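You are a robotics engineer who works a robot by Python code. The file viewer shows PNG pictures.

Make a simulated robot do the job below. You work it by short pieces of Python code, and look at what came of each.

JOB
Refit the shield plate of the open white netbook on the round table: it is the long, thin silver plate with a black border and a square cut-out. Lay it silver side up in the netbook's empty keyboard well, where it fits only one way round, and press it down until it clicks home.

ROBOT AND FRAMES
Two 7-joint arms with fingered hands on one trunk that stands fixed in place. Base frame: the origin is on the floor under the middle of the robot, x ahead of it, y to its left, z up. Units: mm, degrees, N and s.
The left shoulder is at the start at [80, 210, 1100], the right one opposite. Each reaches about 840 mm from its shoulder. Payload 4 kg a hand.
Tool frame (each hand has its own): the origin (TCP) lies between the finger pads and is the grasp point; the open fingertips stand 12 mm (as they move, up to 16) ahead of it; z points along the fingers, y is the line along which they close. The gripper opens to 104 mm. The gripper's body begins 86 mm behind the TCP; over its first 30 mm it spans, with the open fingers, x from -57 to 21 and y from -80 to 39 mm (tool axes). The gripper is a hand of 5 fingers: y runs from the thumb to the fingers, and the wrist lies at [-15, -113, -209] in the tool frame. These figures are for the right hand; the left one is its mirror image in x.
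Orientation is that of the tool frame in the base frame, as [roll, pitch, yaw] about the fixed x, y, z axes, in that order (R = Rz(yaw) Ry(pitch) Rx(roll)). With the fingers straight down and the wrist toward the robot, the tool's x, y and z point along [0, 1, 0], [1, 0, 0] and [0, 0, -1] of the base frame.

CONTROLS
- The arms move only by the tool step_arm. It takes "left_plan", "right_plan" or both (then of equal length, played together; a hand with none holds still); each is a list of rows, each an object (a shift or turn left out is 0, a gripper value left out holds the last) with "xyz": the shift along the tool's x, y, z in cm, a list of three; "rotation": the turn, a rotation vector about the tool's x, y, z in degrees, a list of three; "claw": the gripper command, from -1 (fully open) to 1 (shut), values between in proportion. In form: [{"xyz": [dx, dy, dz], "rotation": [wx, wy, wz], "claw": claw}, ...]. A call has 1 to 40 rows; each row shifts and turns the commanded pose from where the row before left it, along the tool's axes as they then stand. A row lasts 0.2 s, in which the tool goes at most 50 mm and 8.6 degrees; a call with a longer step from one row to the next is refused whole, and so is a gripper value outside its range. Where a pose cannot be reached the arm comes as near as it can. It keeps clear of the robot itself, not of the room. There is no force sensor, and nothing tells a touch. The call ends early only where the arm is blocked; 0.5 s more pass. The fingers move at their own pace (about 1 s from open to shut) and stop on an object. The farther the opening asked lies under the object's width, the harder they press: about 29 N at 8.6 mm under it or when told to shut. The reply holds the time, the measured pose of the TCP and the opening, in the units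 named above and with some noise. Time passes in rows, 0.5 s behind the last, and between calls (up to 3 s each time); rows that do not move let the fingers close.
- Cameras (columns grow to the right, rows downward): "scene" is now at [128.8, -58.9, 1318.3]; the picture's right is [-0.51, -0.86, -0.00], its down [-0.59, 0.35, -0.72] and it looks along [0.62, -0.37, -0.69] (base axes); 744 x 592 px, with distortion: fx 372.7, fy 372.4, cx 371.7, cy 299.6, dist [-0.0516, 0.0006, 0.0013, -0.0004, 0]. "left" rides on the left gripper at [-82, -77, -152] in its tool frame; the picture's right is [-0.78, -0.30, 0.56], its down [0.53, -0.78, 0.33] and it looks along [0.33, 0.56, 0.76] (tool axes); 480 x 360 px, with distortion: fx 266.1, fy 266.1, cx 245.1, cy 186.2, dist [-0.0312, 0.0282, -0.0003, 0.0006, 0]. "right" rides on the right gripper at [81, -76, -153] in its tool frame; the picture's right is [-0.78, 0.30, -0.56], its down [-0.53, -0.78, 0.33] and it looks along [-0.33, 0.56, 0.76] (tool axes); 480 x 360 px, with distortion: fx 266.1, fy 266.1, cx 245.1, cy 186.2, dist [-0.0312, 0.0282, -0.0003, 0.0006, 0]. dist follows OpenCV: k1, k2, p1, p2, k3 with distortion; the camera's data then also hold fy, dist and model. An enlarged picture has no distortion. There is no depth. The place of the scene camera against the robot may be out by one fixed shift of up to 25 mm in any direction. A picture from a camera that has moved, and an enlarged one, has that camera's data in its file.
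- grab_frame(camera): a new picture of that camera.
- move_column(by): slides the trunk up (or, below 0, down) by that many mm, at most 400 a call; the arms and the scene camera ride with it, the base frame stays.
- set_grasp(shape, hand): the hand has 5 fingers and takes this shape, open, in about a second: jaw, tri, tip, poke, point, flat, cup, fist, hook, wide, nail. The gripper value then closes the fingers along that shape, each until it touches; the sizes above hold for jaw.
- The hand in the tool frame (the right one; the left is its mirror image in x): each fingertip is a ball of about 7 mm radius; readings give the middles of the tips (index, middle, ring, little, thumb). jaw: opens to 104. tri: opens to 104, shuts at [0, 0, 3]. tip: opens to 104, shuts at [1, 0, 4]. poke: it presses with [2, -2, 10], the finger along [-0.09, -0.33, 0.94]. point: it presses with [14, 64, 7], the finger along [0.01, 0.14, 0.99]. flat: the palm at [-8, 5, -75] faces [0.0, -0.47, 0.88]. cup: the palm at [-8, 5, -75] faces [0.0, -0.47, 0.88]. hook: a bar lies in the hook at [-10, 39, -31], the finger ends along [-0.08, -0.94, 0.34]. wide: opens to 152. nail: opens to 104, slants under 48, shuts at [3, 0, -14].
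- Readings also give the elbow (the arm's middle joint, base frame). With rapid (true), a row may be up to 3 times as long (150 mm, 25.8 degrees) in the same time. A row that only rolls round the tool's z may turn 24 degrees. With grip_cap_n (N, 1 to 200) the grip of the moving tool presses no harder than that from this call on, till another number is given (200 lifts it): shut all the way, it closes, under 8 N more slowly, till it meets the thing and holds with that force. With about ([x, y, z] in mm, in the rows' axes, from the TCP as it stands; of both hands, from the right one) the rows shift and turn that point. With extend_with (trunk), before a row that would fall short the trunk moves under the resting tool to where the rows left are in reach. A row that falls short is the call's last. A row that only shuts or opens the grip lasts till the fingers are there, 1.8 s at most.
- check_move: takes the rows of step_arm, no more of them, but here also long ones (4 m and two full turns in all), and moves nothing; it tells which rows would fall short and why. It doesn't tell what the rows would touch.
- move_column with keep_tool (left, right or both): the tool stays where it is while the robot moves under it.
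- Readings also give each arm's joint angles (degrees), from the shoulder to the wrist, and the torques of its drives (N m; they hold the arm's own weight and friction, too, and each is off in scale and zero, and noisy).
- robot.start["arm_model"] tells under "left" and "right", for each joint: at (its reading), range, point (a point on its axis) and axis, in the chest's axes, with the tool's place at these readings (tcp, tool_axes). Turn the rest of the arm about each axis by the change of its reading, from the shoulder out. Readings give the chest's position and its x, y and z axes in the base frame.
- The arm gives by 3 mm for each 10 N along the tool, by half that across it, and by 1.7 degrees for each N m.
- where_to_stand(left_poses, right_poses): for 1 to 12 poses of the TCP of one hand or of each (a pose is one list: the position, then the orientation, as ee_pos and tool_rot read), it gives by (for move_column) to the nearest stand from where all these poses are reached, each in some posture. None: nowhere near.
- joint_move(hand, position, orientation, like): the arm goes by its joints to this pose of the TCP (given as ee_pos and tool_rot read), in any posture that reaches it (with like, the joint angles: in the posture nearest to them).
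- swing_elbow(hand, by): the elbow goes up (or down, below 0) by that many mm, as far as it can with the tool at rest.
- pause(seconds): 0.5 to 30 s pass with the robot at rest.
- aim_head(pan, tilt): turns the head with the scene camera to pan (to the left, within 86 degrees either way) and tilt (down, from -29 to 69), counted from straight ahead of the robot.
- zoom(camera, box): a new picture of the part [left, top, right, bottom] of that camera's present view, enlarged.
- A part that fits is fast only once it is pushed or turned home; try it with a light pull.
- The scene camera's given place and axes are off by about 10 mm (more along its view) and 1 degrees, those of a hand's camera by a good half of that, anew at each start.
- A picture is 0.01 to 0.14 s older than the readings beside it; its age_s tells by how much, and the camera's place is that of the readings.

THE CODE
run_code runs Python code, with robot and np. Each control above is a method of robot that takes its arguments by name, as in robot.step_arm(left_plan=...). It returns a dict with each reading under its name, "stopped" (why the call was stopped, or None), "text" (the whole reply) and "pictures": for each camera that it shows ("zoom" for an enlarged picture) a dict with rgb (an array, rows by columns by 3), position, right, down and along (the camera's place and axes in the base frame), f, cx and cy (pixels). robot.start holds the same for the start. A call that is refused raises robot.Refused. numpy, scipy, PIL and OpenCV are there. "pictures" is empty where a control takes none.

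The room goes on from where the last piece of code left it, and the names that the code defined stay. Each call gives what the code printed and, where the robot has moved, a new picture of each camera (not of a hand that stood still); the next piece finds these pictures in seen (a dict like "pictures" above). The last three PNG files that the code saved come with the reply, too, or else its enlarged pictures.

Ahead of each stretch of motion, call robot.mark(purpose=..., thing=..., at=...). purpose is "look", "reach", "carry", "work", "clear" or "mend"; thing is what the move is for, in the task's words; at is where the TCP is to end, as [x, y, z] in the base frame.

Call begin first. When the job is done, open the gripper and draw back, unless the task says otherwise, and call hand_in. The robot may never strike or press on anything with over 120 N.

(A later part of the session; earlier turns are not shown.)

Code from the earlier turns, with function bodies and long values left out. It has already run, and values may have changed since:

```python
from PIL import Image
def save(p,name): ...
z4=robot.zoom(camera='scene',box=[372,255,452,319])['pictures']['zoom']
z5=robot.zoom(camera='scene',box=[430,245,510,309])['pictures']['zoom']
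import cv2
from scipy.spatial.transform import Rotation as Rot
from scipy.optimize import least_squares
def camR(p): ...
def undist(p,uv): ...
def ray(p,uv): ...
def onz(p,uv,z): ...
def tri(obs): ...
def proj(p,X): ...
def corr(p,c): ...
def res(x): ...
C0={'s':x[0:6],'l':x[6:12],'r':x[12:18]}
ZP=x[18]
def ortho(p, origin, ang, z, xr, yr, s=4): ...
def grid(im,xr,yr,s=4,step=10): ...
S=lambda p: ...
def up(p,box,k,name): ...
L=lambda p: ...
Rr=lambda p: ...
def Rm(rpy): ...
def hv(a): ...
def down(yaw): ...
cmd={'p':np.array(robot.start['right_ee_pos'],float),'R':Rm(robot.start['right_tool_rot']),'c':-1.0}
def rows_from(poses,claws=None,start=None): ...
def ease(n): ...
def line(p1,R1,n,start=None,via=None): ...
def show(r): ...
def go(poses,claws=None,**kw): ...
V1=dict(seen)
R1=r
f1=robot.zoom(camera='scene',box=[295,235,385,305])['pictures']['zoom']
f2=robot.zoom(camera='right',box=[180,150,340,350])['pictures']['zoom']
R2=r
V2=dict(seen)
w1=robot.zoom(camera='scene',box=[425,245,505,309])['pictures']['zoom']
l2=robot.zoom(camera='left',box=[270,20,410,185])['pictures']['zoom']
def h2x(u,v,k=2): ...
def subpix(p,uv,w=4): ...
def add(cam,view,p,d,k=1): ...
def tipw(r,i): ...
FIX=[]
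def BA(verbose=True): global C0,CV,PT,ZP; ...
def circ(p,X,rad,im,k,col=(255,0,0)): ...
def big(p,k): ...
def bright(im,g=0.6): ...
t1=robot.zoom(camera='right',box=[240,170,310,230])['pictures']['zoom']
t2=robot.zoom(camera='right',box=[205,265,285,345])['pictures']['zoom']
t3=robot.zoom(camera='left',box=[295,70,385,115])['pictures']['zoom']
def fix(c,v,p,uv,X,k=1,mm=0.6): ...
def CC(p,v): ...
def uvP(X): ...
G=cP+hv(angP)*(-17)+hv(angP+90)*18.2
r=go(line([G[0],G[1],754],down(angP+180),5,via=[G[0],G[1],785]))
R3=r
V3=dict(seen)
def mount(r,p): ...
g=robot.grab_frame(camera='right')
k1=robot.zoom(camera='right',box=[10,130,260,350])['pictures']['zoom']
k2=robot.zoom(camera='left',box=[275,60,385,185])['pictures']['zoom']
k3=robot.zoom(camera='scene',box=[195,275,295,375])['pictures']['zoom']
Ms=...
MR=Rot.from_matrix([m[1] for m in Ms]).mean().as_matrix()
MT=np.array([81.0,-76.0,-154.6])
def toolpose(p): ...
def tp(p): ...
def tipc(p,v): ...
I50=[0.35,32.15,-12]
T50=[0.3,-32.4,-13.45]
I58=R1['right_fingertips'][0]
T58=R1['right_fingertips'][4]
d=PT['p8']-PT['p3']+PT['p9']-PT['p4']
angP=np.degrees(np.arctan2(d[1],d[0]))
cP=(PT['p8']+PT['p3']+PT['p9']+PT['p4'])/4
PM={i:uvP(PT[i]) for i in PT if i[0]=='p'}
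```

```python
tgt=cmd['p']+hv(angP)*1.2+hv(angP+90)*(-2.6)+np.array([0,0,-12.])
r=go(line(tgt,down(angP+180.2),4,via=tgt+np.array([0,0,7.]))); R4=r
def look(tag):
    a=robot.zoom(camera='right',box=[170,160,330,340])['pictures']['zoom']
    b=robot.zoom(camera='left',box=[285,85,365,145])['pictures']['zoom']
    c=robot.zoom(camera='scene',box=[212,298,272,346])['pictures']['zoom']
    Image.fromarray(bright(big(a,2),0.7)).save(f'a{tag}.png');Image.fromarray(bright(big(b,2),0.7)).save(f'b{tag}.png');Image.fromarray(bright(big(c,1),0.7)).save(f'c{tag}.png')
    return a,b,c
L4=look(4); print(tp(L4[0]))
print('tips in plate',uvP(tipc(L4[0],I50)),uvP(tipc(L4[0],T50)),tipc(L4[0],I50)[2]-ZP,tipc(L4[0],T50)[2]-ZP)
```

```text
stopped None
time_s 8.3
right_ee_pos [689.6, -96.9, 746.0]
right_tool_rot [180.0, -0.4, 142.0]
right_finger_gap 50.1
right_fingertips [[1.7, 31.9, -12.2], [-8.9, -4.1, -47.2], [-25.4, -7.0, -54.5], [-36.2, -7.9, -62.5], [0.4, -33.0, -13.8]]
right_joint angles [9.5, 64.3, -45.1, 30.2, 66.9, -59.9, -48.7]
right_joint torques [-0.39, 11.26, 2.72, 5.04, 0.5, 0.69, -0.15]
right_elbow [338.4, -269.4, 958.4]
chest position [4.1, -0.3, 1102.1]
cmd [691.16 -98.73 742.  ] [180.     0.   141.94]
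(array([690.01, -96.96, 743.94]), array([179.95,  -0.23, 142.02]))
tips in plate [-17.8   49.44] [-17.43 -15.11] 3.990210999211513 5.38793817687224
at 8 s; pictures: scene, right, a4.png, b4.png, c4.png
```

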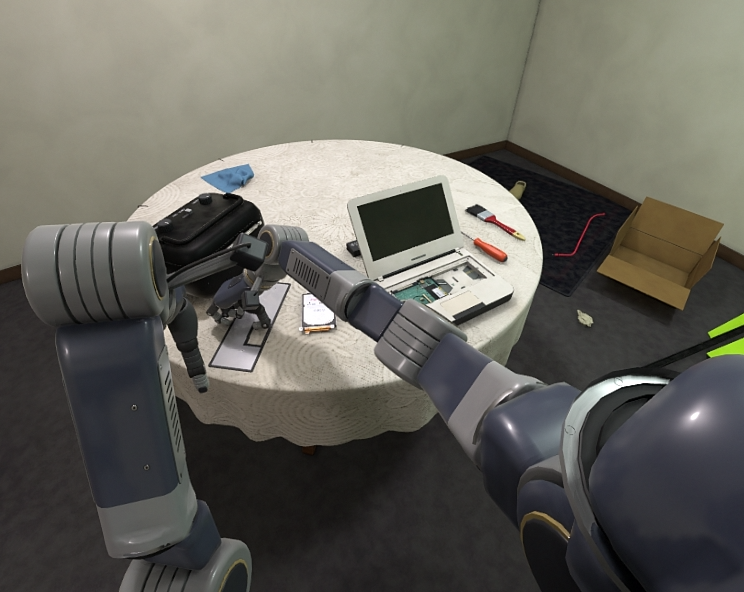

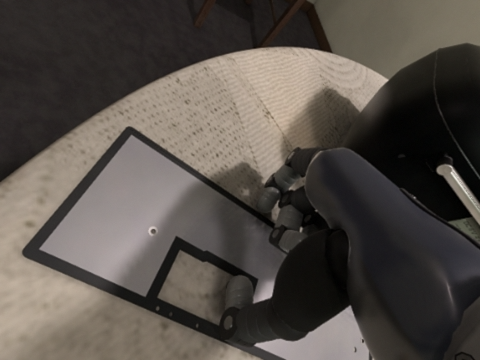

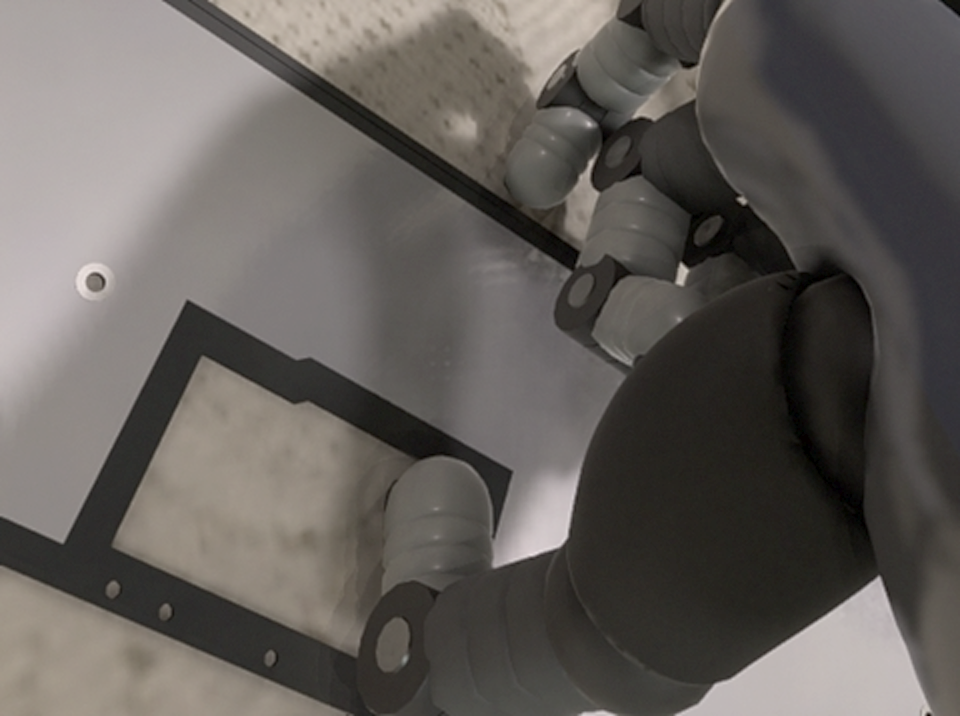

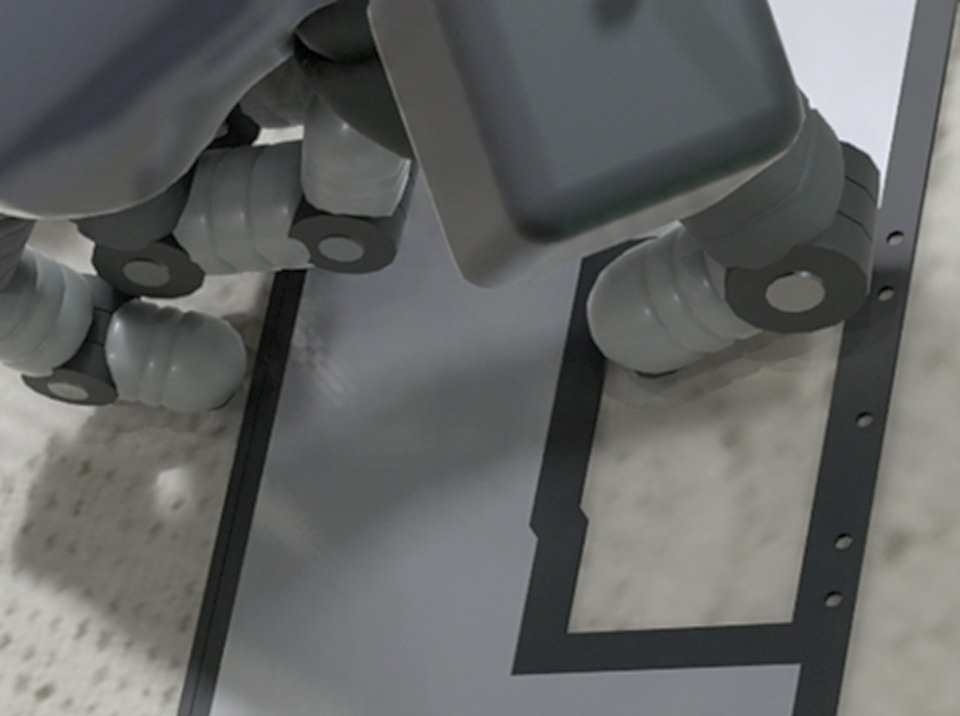

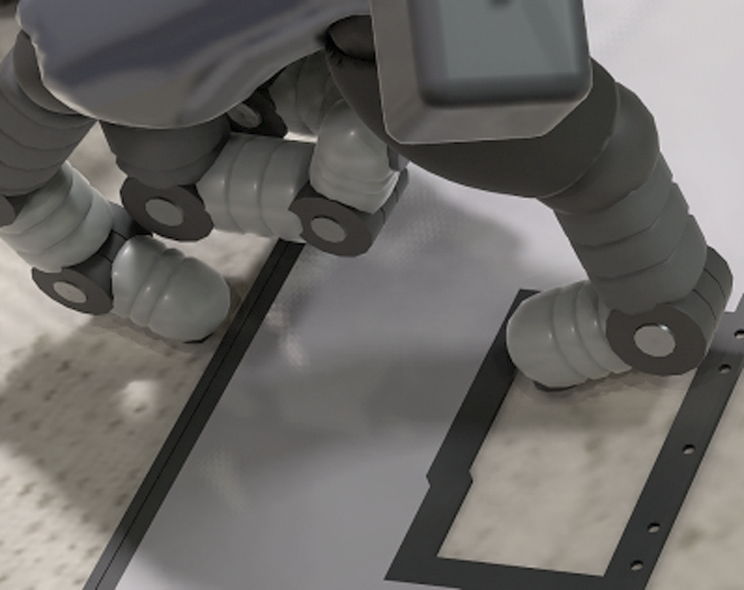

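```python
add('r','r4',L4[0],dict(p0=(94,282),p5=(188,299),p6=(512,472),p1=(112,589)),2)
add('l','l4',L4[1],dict(p5=(512,675),p1=(833,600),p2=(895,238),p6=(582,258)),2)
add('s','s4',L4[2],dict(p5=(384,579),p1=(636,566),p2=(739,334),p6=(521,289)))
BA(False); print(ZP,C0)
ims=[]
for p,v,k in((L4[0],'r4',2),(L4[1],'l4',2),(L4[2],'s4',1)):
    im=bright(big(p,k),0.7)
    circ(CC(p,v),tipc(L4[0],I50),7,im,k); circ(CC(p,v),tipc(L4[0],T50),8,im,k); ims.append(cv2.copyMakeBorder(im,0,720-im.shape[0],0,0,0))
Image.fromarray(np.hstack(ims)).save('o4.png')
print(tri([(CC(L4[0],'r4'),h2x(542,173)),(CC(L4[1],'l4'),h2x(197,362)),(CC(L4[2],'s4'),(190,299))]),tipc(L4[0],I50))
print(tri([(CC(L4[0],'r4'),h2x(441,511)),(CC(L4[1],'l4'),h2x(648,314)),(CC(L4[2],'s4'),(555,337))]),tipc(L4[0],T50))
print(proj(L4[0],tipc(L4[0],I50)), proj(t1,tipc(t1,I50)))
t4=robot.zoom(camera='right',box=[240,170,310,230])['pictures']['zoom']
t5=robot.zoom(camera='right',box=[205,265,285,345])['pictures']['zoom']
Image.fromarray(bright(np.vstack([np.hstack([big(t1,1.5),big(t2,1.5)]),np.hstack([big(t4,1.5),big(t5,1.5)])]))).save('o5.png')
```

```text
751.9260414697142 {'s': array([  8.36,   6.92, -15.01,  -0.04,   0.52,  -0.51]), 'l': array([-9.78,  7.74, -0.69, -0.25, -0.07,  0.04]), 'r': array([-2.14, -5.62, -4.66,  0.17,  0.8 , -0.13])}
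(array([709.03, -71.06, 758.28]), [0.1, 0.2, 0.2]) [709.55 -71.44 755.97]
(array([ 668.96, -121.4 ,  759.18]), [0.4, 0.5, 0.2]) [ 669.87 -122.36  757.37]
[[271.4   70.02]] [[185.48 151.79]]
at 8 s; pictures: o5.png
```

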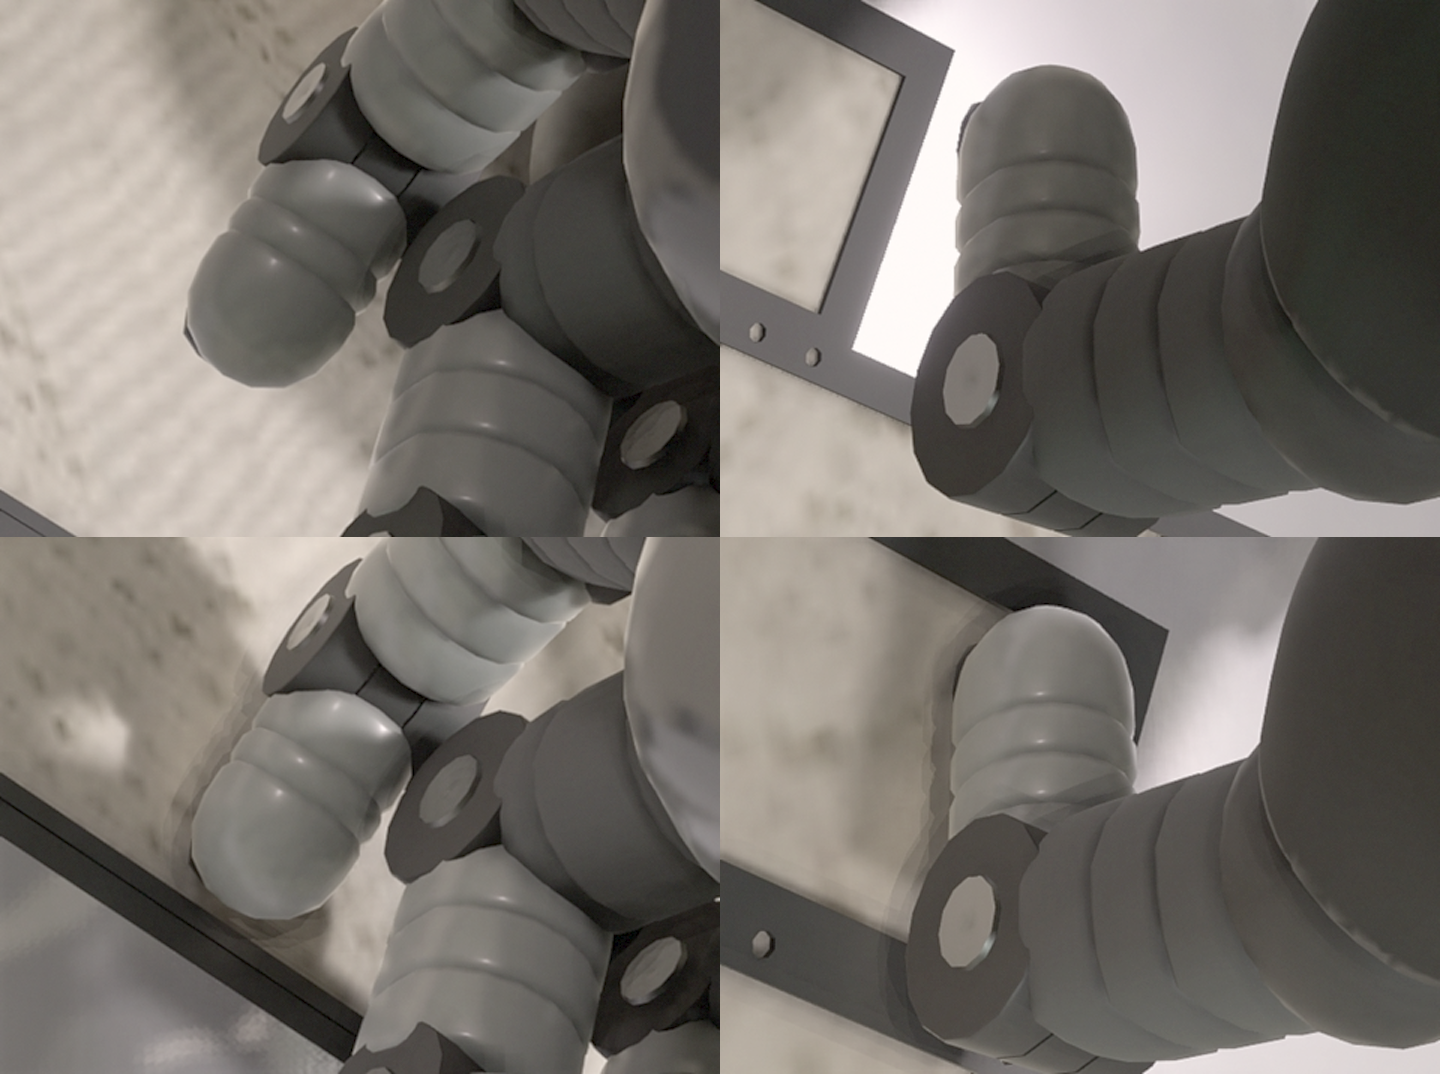

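```python
tgt=cmd['p']+np.array([0,0,-1.0])
r=go([(tgt,cmd['R']),(tgt,cmd['R'])],[0.15,1.0],grip_cap_n=6); R5=r
L5=look(5); print(tp(L5[0]))
```

```text
stopped None
time_s 9.4
right_ee_pos [691.1, -97.5, 744.3]
right_tool_rot [-179.9, -0.3, 142.1]
right_finger_gap 46.7
right_fingertips [[1.0, 30.0, -13.0], [-8.6, -3.1, -54.5], [-24.9, -7.0, -62.5], [-35.7, -7.3, -68.1], [0.5, -30.3, -14.1]]
right_joint angles [9.3, 64.4, -45.0, 29.6, 67.0, -59.9, -49.1]
right_joint torques [0.07, 11.49, 2.39, 4.84, 0.29, 0.55, -0.06]
right_elbow [338.3, -266.2, 961.0]
chest position [4.1, -0.2, 1102.1]
cmd [691.16 -98.73 741.  ] [180.     0.   141.94]
(array([690.8 , -96.72, 742.22]), array([179.9 ,  -0.23, 142.04]))
at 9 s; pictures: scene, right, a5.png, b5.png, c5.png
```

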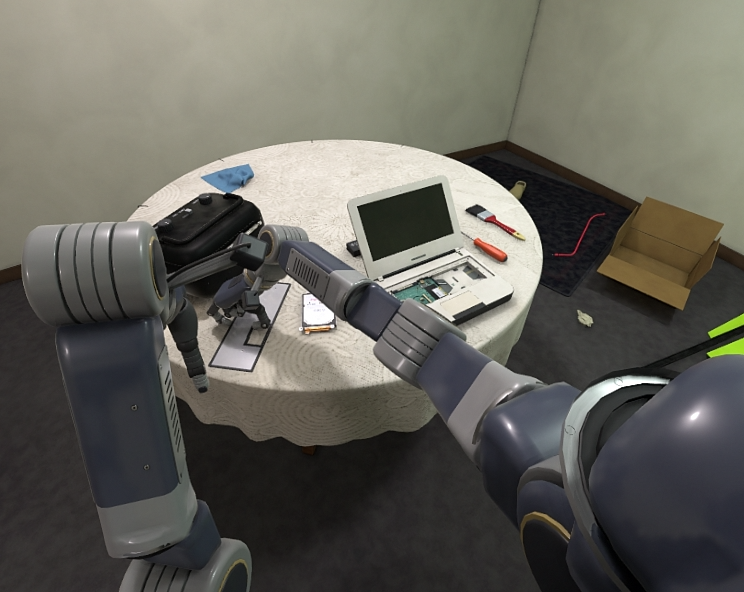

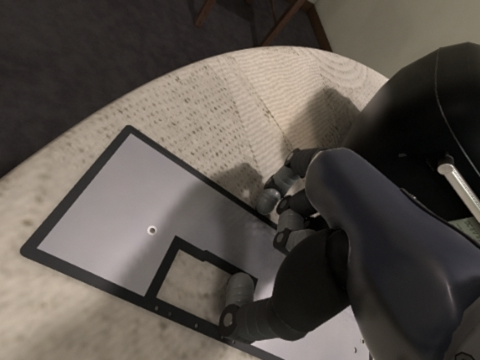

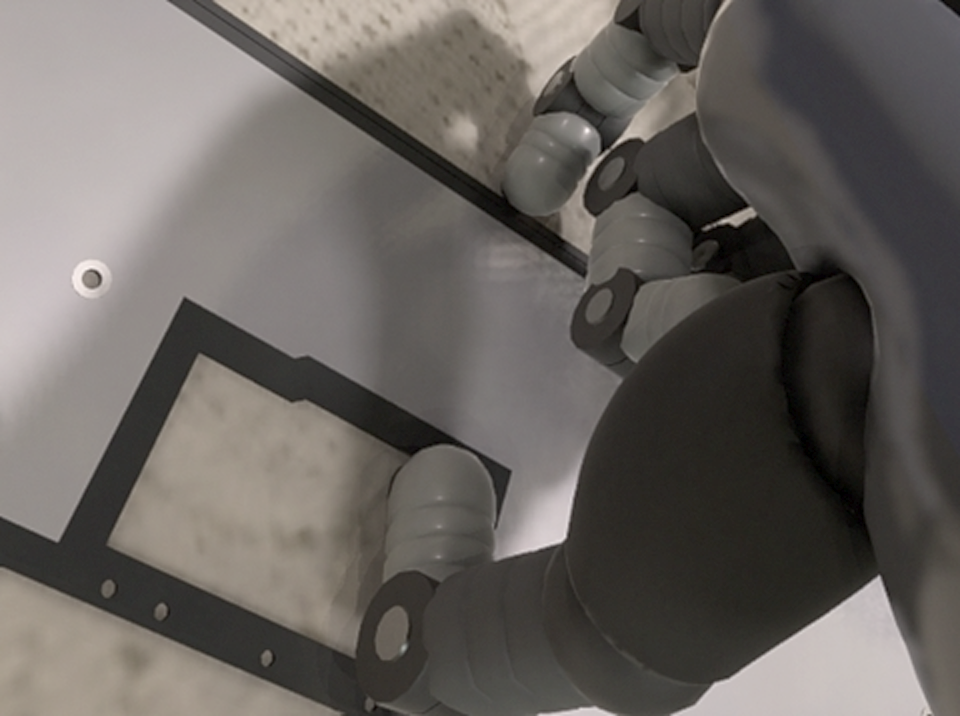

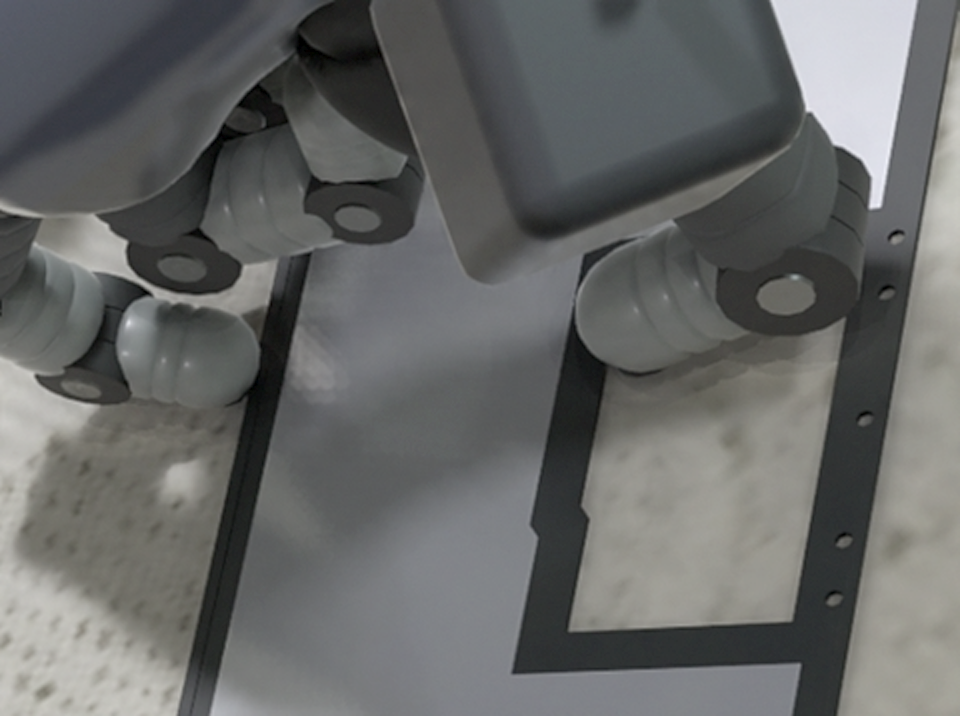

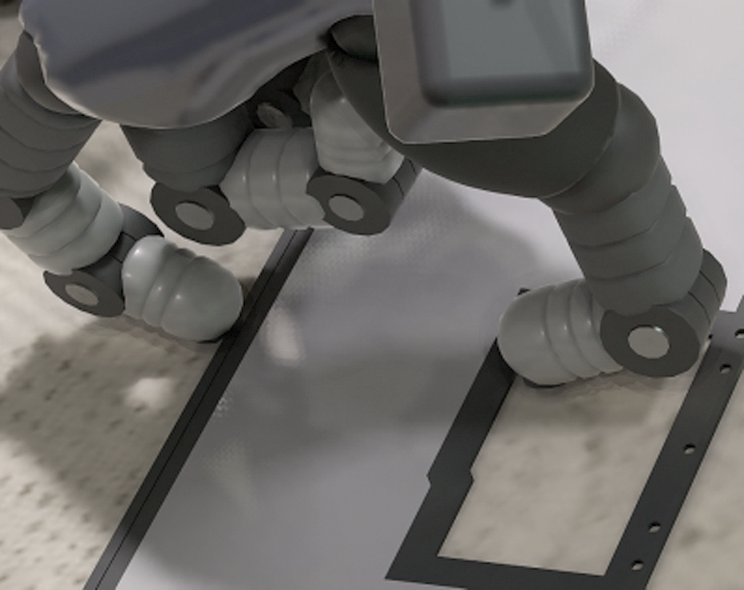

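```python
robot.mark(purpose='carry',thing='shield plate',at=[float(cmd['p'][0]),float(cmd['p'][1]),760.])
p0=cmd['p'].copy()
r=go([(p0+[0,0,dz],cmd['R']) for dz in (3,8,15)]); R6=r
L6=look(6); print(tp(L6[0]))
```

```text
stopped None
time_s 10.4
right_ee_pos [691.1, -98.9, 759.8]
right_tool_rot [-180.0, -0.3, 142.0]
right_finger_gap 46.0
right_fingertips [[1.6, 31.5, -13.6], [-9.0, -2.8, -59.6], [-24.5, -4.1, -65.2], [-37.1, -4.6, -70.6], [0.6, -29.8, -14.2]]
right_joint angles [10.9, 65.6, -48.0, 32.4, 68.6, -61.1, -46.5]
right_joint torques [-0.22, 11.89, 3.2, 5.68, 0.81, 0.59, -0.11]
right_elbow [341.2, -276.2, 960.3]
chest position [3.2, -1.7, 1099.0]
cmd [691.16 -98.73 756.  ] [180.     0.   141.94]
(array([690.15, -98.39, 757.95]), array([-179.86,   -0.26,  141.92]))
at 10 s; pictures: scene, right, a6.png, b6.png, c6.png
```

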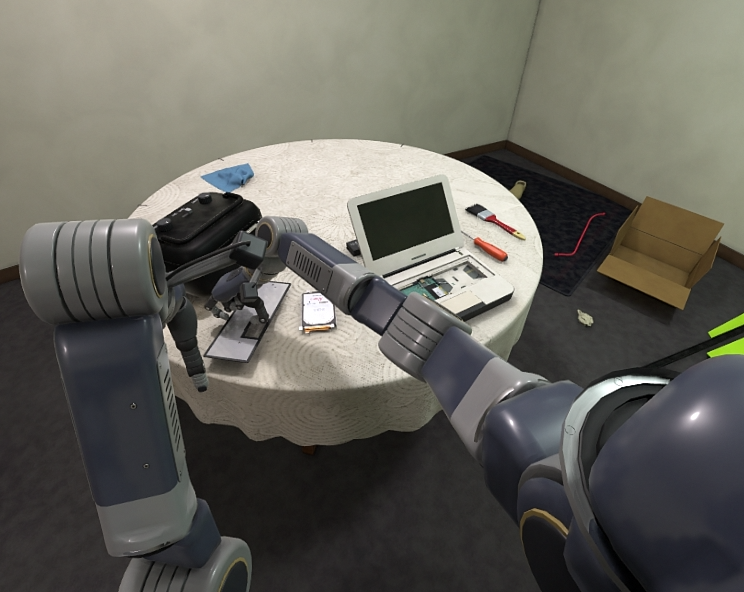

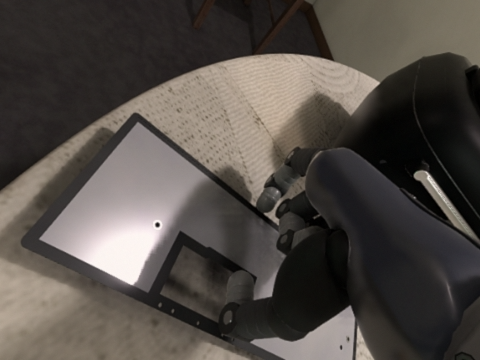

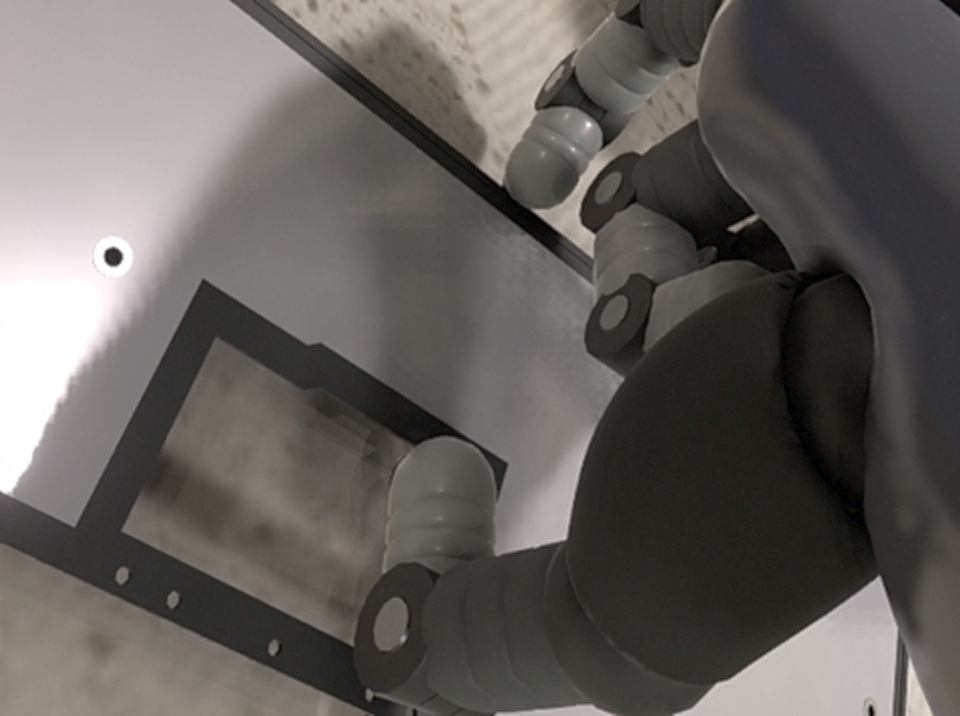

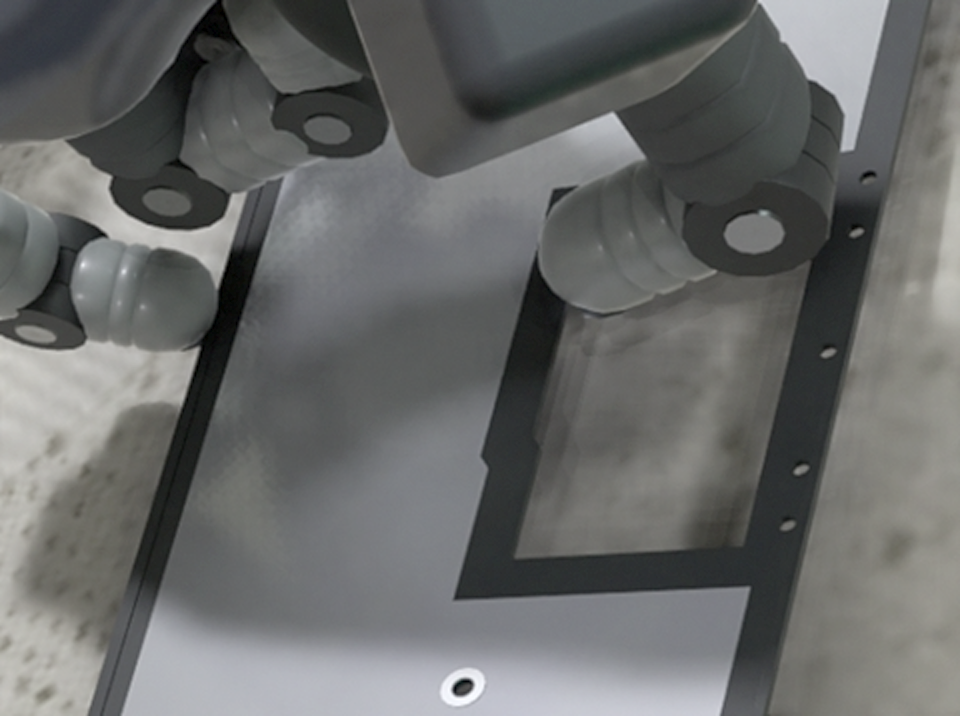

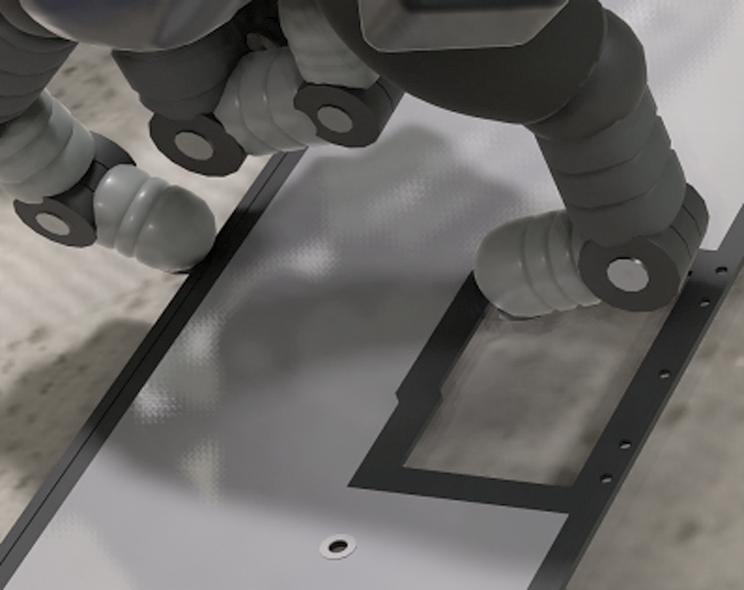

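```python
PM3={i:np.array([*PM[i],0.]) for i in PM}
def platepose(obs,init=None):
    # obs: list of (corrected pic, uv, id)
    t0,R0=init if init is not None else (cP,Rot.from_euler('z',angP,degrees=True).as_matrix())
    def res(x):
        R=Rot.from_rotvec(x[3:]).as_matrix()@R0
        return np.concatenate([proj(p,t0+x[:3]+R@PM3[i])[0]-uv for p,uv,i in obs])
    s=least_squares(res,np.zeros(6),loss='soft_l1'); R=Rot.from_rotvec(s.x[3:]).as_matrix()@R0
    return t0+s.x[:3],R,np.sqrt(np.mean(s.fun**2))
def mk(p,cam,d,k=1):
    q=corr(p,C0[cam]); out=[]
    for i,uv in d.items():
        uv=h2x(*uv,k)
        if i in('p3','p4','p5','p6','p8','p9'): uv=subpix(p,uv)
        out.append((q,np.array(uv),i))
    return out
def corners(t,R): return np.array([t+R@np.array([a,b,0]) for a,b in((-125.7,44),(-125.7,-44),(125.7,-44),(125.7,44))])
V6=dict(seen)
o=mk(L6[0],'r',dict(p0=(112,257),p5=(203,278),p6=(508,465),p1=(122,575)),2)+mk(V6['right'],'r',dict(p3=(138,121),p4=(39,238),p7=(348,338)))
for oo in (o,mk(L6[1],'l',dict(p5=(454,600),p1=(788,525),p2=(868,178),p6=(553,189),p0=(462,687)),2)+mk(L6[2],'s',dict(p5=(348,487),p1=(606,478),p2=(721,270),p0=(338,547)))):
    t,R,e=platepose(oo); print(t,Rot.from_matrix(R).as_euler('xyz',degrees=True),e); print(corners(t,R))
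m1=robot.zoom(camera='scene',box=[235,272,305,328])['pictures']['zoom']
m2=robot.zoom(camera='left',box=[325,20,405,80])['pictures']['zoom']
```

```text
[ 692.41 -122.3   764.69] [ -0.05   6.19 -38.92] 0.24153930487401362
[[ 622.82   -9.56  778.21]
 [ 567.55  -78.04  778.29]
 [ 762.01 -235.04  751.16]
 [ 817.28 -166.57  751.09]]
[ 692.41 -121.4   765.92] [ -0.13   6.14 -38.98] 0.290962405077228
[[ 622.93   -8.57  779.27]
 [ 567.59  -76.99  779.47]
 [ 761.89 -234.23  752.57]
 [ 817.24 -165.81  752.37]]
at 10 s; pictures: 063_zoom.png, 064_zoom.png
```

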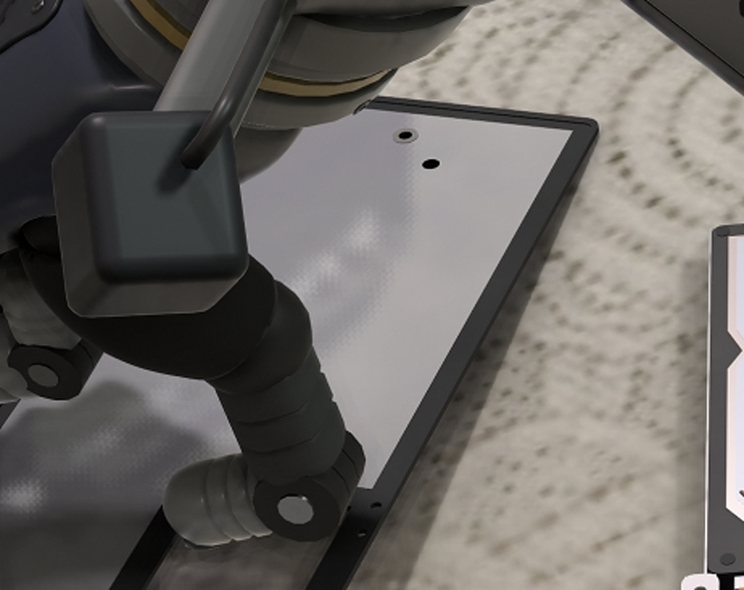

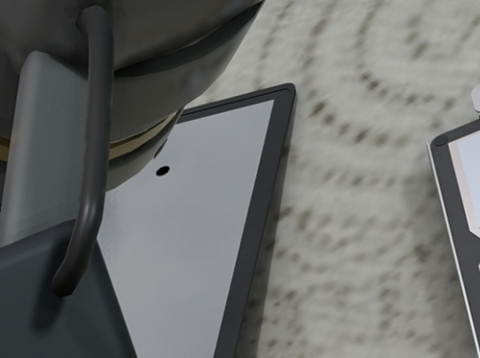

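```python
o6=o+mk(L6[1],'l',dict(p5=(454,600),p1=(788,525),p2=(868,178),p6=(553,189),p0=(462,687)),2)+mk(L6[2],'s',dict(p5=(348,487),p1=(606,478),p2=(721,270),p0=(338,547)))
t,R,e=platepose(o6); print(t,e)
for a,b,c in(((543,172),(170,299),(176,231)),((443,490),(598,254),(522,265))):
    X,e=tri([(corr(L6[0],C0['r']),h2x(*a)),(corr(L6[1],C0['l']),h2x(*b)),(corr(L6[2],C0['s']),c)]); print(X,e,R.T@(X-t))
n1=robot.zoom(camera='right',box=[245,180,295,225])['pictures']['zoom']
n2=robot.zoom(camera='left',box=[283,98,353,122])['pictures']['zoom']
Image.fromarray(bright(np.hstack([big(n1,2),big(n2,2)]),0.5)).save('o6.png')
```

```text
[ 692.26 -121.42  765.85] 1.5344282305029113
[710.75 -73.03 770.42] [0.1, 0.1, 0.0] [-16.44  49.24   3.08]
[ 666.61 -119.67  778.24] [1.0, 0.9, 0.1] [-22.27 -14.81   9.95]
at 10 s; pictures: o6.png
```

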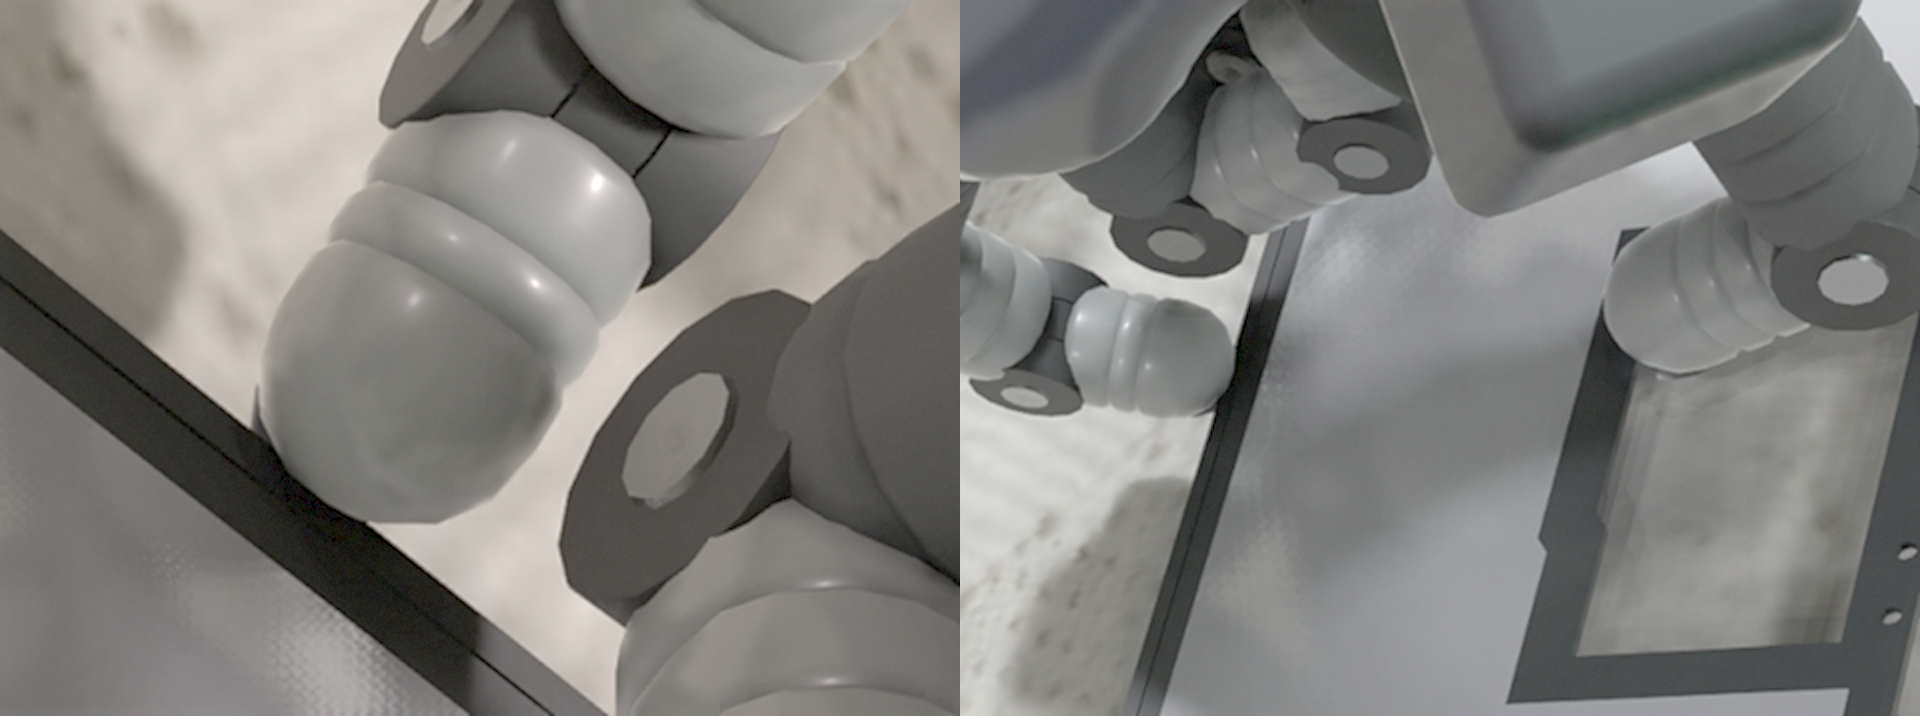

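```python
p0=cmd['p'].copy()
r=go([(p0,cmd['R'])]+[(p0+[0,0,dz],cmd['R']) for dz in (2,6,10)],[1,1,1,1],grip_cap_n=16); R7=r
def handshot(): return robot.zoom(camera='right',box=[10,90,380,360])['pictures']['zoom']
a7=robot.zoom(camera='right',box=[170,160,330,340])['pictures']['zoom']
b7=robot.zoom(camera='left',box=[260,20,400,185])['pictures']['zoom']
c7=robot.zoom(camera='scene',box=[195,272,305,372])['pictures']['zoom']
up(a7,(0,0,480,358),2,'a7.png');up(b7,(0,0,480,358),2,'b7.png');up(c7,(0,0,744,590),1,'c7.png')
```

```text
stopped None
time_s 11.5
right_ee_pos [690.3, -97.5, 768.3]
right_tool_rot [179.9, -0.2, 142.0]
right_finger_gap 45.1
right_fingertips [[1.6, 31.5, -13.6], [-8.8, -2.8, -57.6], [-24.5, -4.1, -65.2], [-36.8, -6.0, -70.0], [2.0, -29.7, -14.6]]
right_joint angles [11.1, 66.2, -47.8, 33.1, 68.3, -62.0, -45.7]
right_joint torques [0.46, 12.32, 3.13, 6.32, 0.72, 0.58, -0.03]
right_elbow [342.7, -279.2, 966.1]
chest position [3.2, -1.7, 1099.0]
cmd [691.16 -98.73 766.  ] [180.     0.   141.94]
at 12 s; pictures: scene, right, a7.png, b7.png, c7.png
```

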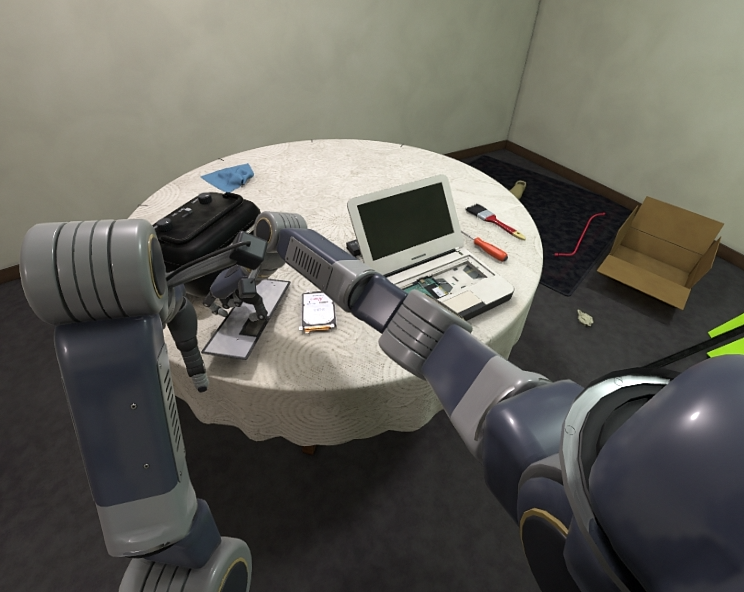

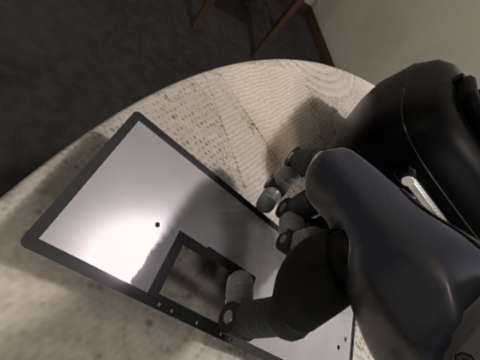

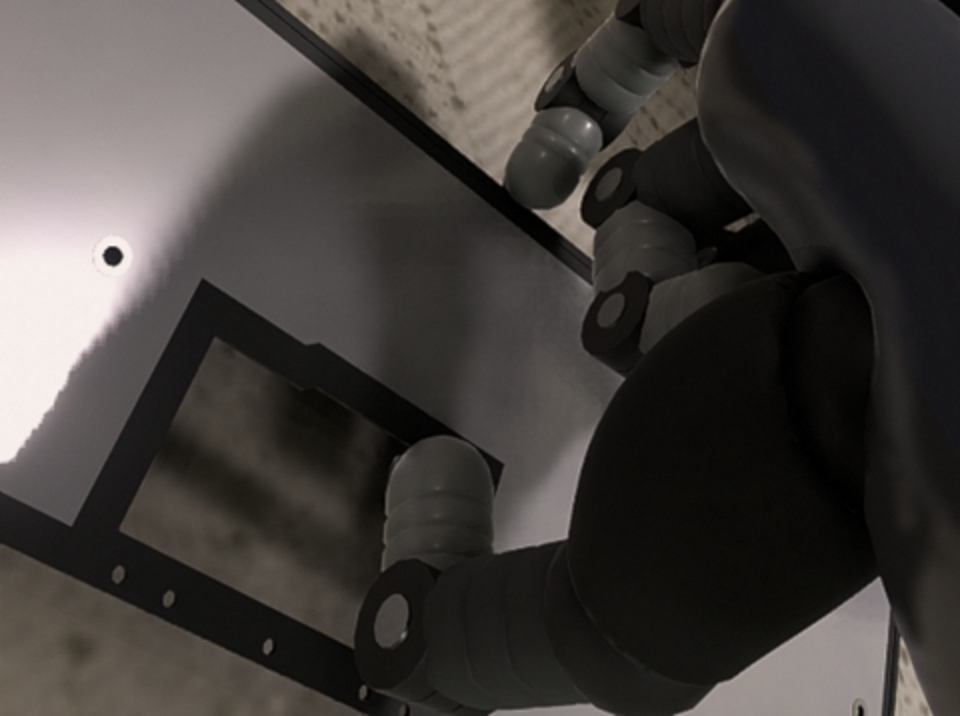

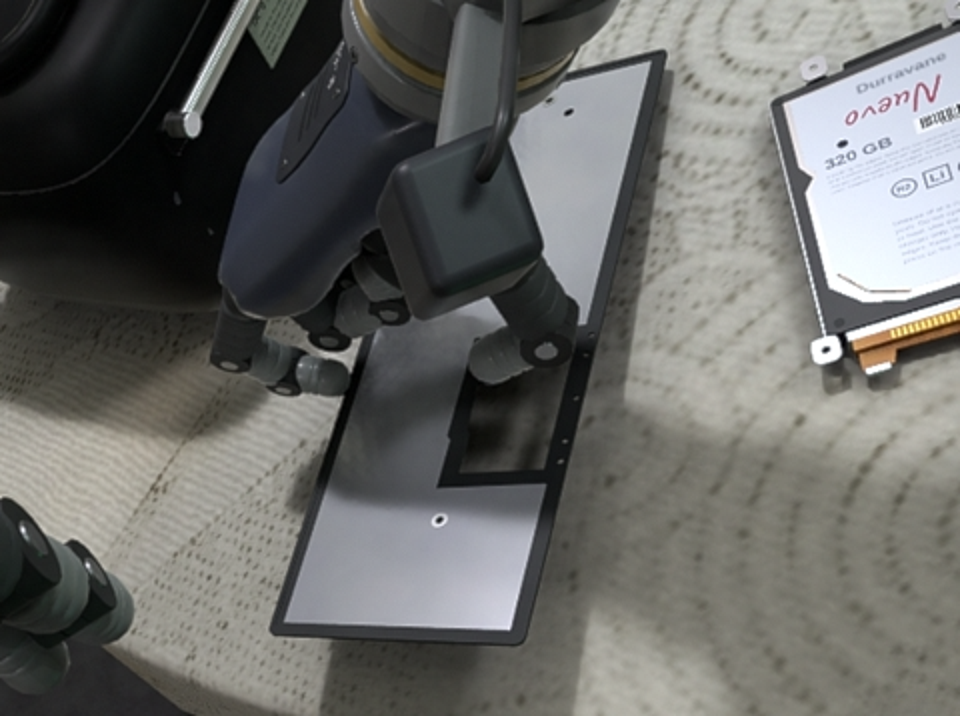

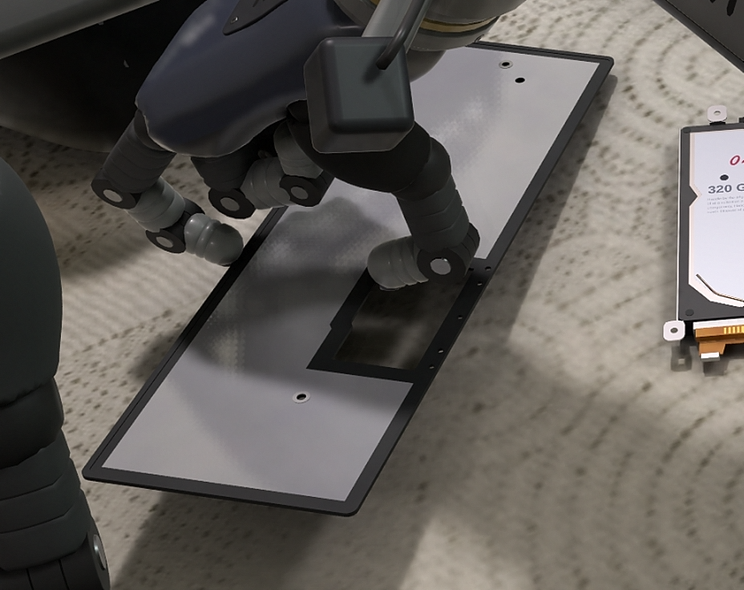

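```python
V7=dict(seen)
o7=mk(a7,'r',dict(p0=(112,256),p5=(202,277),p6=(505,465),p1=(119,574)),2)+mk(V7['right'],'r',dict(p3=(138,120),p4=(39,237),p7=(346,339)))
t,R,e=platepose(o7); print(t,Rot.from_matrix(R).as_euler('xyz',degrees=True),e)
tt,TR=toolpose(a7); HPt=TR.T@(t-tt); HPR=TR.T@R; print(HPt,Rot.from_matrix(HPR).as_euler('xyz',degrees=True))
ZD=779
ws=[onz(CC(z4,'s0'),(84,316),ZD),onz(CC(z4,'s0'),(297,551),ZD),onz(CC(w1,'s2'),(652,286),ZD),onz(CC(w1,'s2'),(412,93),ZD)]
print(ws,[np.linalg.norm(ws[i]-ws[(i+1)%4]) for i in range(4)])
d=ws[3]-ws[0]+ws[2]-ws[1]; angW=np.degrees(np.arctan2(d[1],d[0])); cW=np.mean(ws,0); print(angW,cW)
def Rz(a): return Rot.from_euler('z',a,degrees=True).as_matrix()
def tool_for(t,R):
    TR=R@HPR.T; return t-TR@HPt,TR
def bez(P,s):
    P=[np.array(p,float) for p in P]
    while len(P)>1: P=[a+(b-a)*s for a,b in zip(P[:-1],P[1:])]
    return P[0]
pe,Re=tool_for(np.array([cW[0],cW[1],812.]),Rz(angW))
print(pe,Rot.from_matrix(Re).as_euler('xyz',degrees=True))
N=20; p0,R0=cmd['p'].copy(),cmd['R'].copy(); w=Rot.from_matrix(R0.T@Re).as_rotvec(); carry=[]
for s in ease(N):
    k=min(1,s/0.72); k=0.4*k+0.6*(3*k*k-2*k**3)
    carry.append((bez([p0,[670,-110,835],[575,-190,835],[pe[0]-6,-350,pe[2]+8],pe],s),R0@Rot.from_rotvec(w*k).as_matrix()))
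for p,Q in carry: 
    c=corners(p+Q@HPt,Q@HPR); print(p,c[3],c[2],c[:,2].min())
print(robot.check_move(right_plan=rows_from(carry+[(pe-[0,0,40],Re)]))['text'])
```

```text
[ 692.7  -121.45  773.08] [  0.64   6.7  -39.05] 0.21794574494041313
[-16.33 -17.67  -6.1 ] [-179.31   -6.54 -178.97]
[array([ 617.62, -388.28,  779.  ]), array([ 527.88, -388.53,  779.  ]), array([ 526.77, -641.22,  779.  ]), array([ 617.93, -642.73,  779.  ])] [np.float64(89.73306315312593), np.float64(252.69491751148746), np.float64(91.17728487504758), np.float64(254.44897190827655)]
-90.09075480121551 [ 572.55 -515.19  779.  ]
[ 589.85 -499.38  803.84] [-179.18    6.53   91.03]
[ 688.39 -100.36  773.57] [ 813.92 -171.08  766.1 ] [ 757.23 -238.37  765.15] 765.1468595614103
[ 684.11 -103.31  782.02] [ 807.71 -177.41  774.95] [ 749.22 -243.15  774.15] 774.1481744965247
[ 678.12 -108.1   790.7 ] [ 798.71 -187.04  784.23] [ 737.67 -250.43  783.64] 783.6427244792137
[ 670.4  -115.21  799.03] [ 786.62 -200.51  793.39] [ 722.3  -260.57  793.07] 793.0687092255104
[ 661.16 -125.11  806.5 ] [ 771.39 -218.08  801.96] [ 703.17 -273.67  801.93] 801.9347103948165
[ 650.78 -138.13  812.77] [ 753.24 -239.66  809.58] [ 680.79 -289.61  809.84] 809.5784551197958
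[ 639.79 -154.52  817.58] [ 732.71 -264.88  815.98] [ 656.06 -308.11  816.47] 815.9837696416298
[ 628.8  -174.34  820.84] [ 710.69 -293.12  821.01] [ 630.25 -328.78  821.65] 821.0118965401655
[ 618.41 -197.48  822.59] [ 688.34 -323.65  824.59] [ 604.8  -351.31  825.26] 824.5931283949843
[ 609.15 -223.63  822.95] [ 666.98 -355.75  826.74] [ 581.22 -375.47  827.34] 826.7432373947228
[ 601.41 -252.33  822.14] [ 647.91 -388.8   827.56] [ 560.79 -401.23  828.  ] 827.556165077347
[ 595.41 -282.94  820.43] [ 632.23 -422.27  827.19] [ 544.46 -428.57  827.45] 827.1935608346836
[ 591.18 -314.69  818.12] [ 620.73 -455.69  825.87] [ 532.75 -457.45  825.95] 825.8684385232851
[ 588.59 -346.75  815.48] [ 615.09 -488.33  823.65] [ 527.09 -488.2   823.65] 823.6457552561244
[ 587.36 -378.24  812.79] [ 613.86 -519.83  820.96] [ 525.86 -519.69  820.96] 820.9560822479285
[ 587.15 -408.3   810.26] [ 613.65 -549.89  818.42] [ 525.65 -549.75  818.42] 818.4235490426212
[ 587.6  -436.12  808.04] [ 614.09 -577.7   816.2 ] [ 526.1  -577.56  816.2 ] 816.201895006853
[ 588.35 -460.97  806.22] [ 614.85 -602.55  814.38] [ 526.85 -602.41  814.38] 814.3803275047387
[ 589.16 -482.23  804.82] [ 615.66 -623.81  812.99] [ 527.66 -623.67  812.99] 812.9869447478485
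[ 589.85 -499.38  803.84] [ 616.35 -640.96  812.  ] [ 528.35 -640.82  812.  ] 812.0
every row is in reach
right fingertips at the last pose, as now bent (base frame): [[620.0, -495.0, 779.0], [587.0, -501.0, 825.0], [586.0, -516.0, 833.0], [585.0, -527.0, 840.0], [559.0, -495.0, 780.0]]
at 12 s; pictures: scene
```

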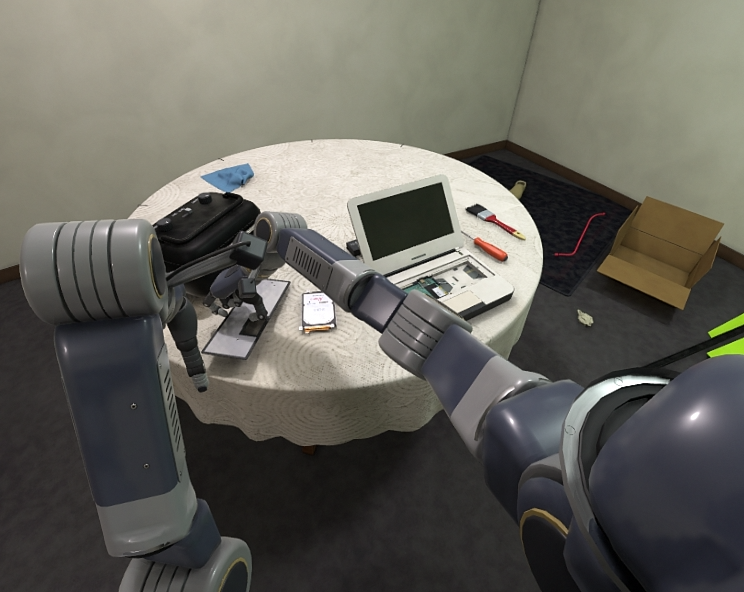

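```python
carry=[]
for s in ease(N):
    k=min(1,s/0.68); k=0.4*k+0.6*(3*k*k-2*k**3)
    carry.append((bez([p0,[668,-108,838],[560,-180,835],[pe[0]-12,-350,pe[2]+8],pe],s),R0@Rot.from_rotvec(w*k).as_matrix()))
robot.mark(purpose='carry',thing='shield plate',at=[float(pe[0]),float(pe[1]),770.])
r=go(carry); R8=r
a8=robot.zoom(camera='right',box=[0,80,280,360])['pictures']['zoom']
c8=robot.zoom(camera='scene',box=[365,225,515,345])['pictures']['zoom']
up(a8,(0,0,480,358),2,'a8.png');up(c8,(0,0,744,590),2,'c8.png')
```

```text
stopped None
time_s 16.1
right_ee_pos [588.5, -499.5, 804.3]
right_tool_rot [-179.3, 6.6, 91.0]
right_finger_gap 46.0
right_fingertips [[1.7, 30.4, -13.0], [-8.7, -3.4, -59.1], [-24.5, -4.1, -65.2], [-36.8, -6.0, -70.0], [-1.1, -30.3, -13.2]]
right_joint angles [59.3, 57.7, -49.8, 63.2, 46.1, -67.6, -18.2]
right_joint torques [-0.09, 10.07, 3.93, 6.1, 0.01, 0.98, -0.04]
right_elbow [194.8, -430.2, 929.9]
chest position [2.5, -1.8, 1100.2]
cmd [ 589.85 -499.38  803.84] [-179.18    6.53   91.03]
at 16 s; pictures: scene, right, a8.png, c8.png
```

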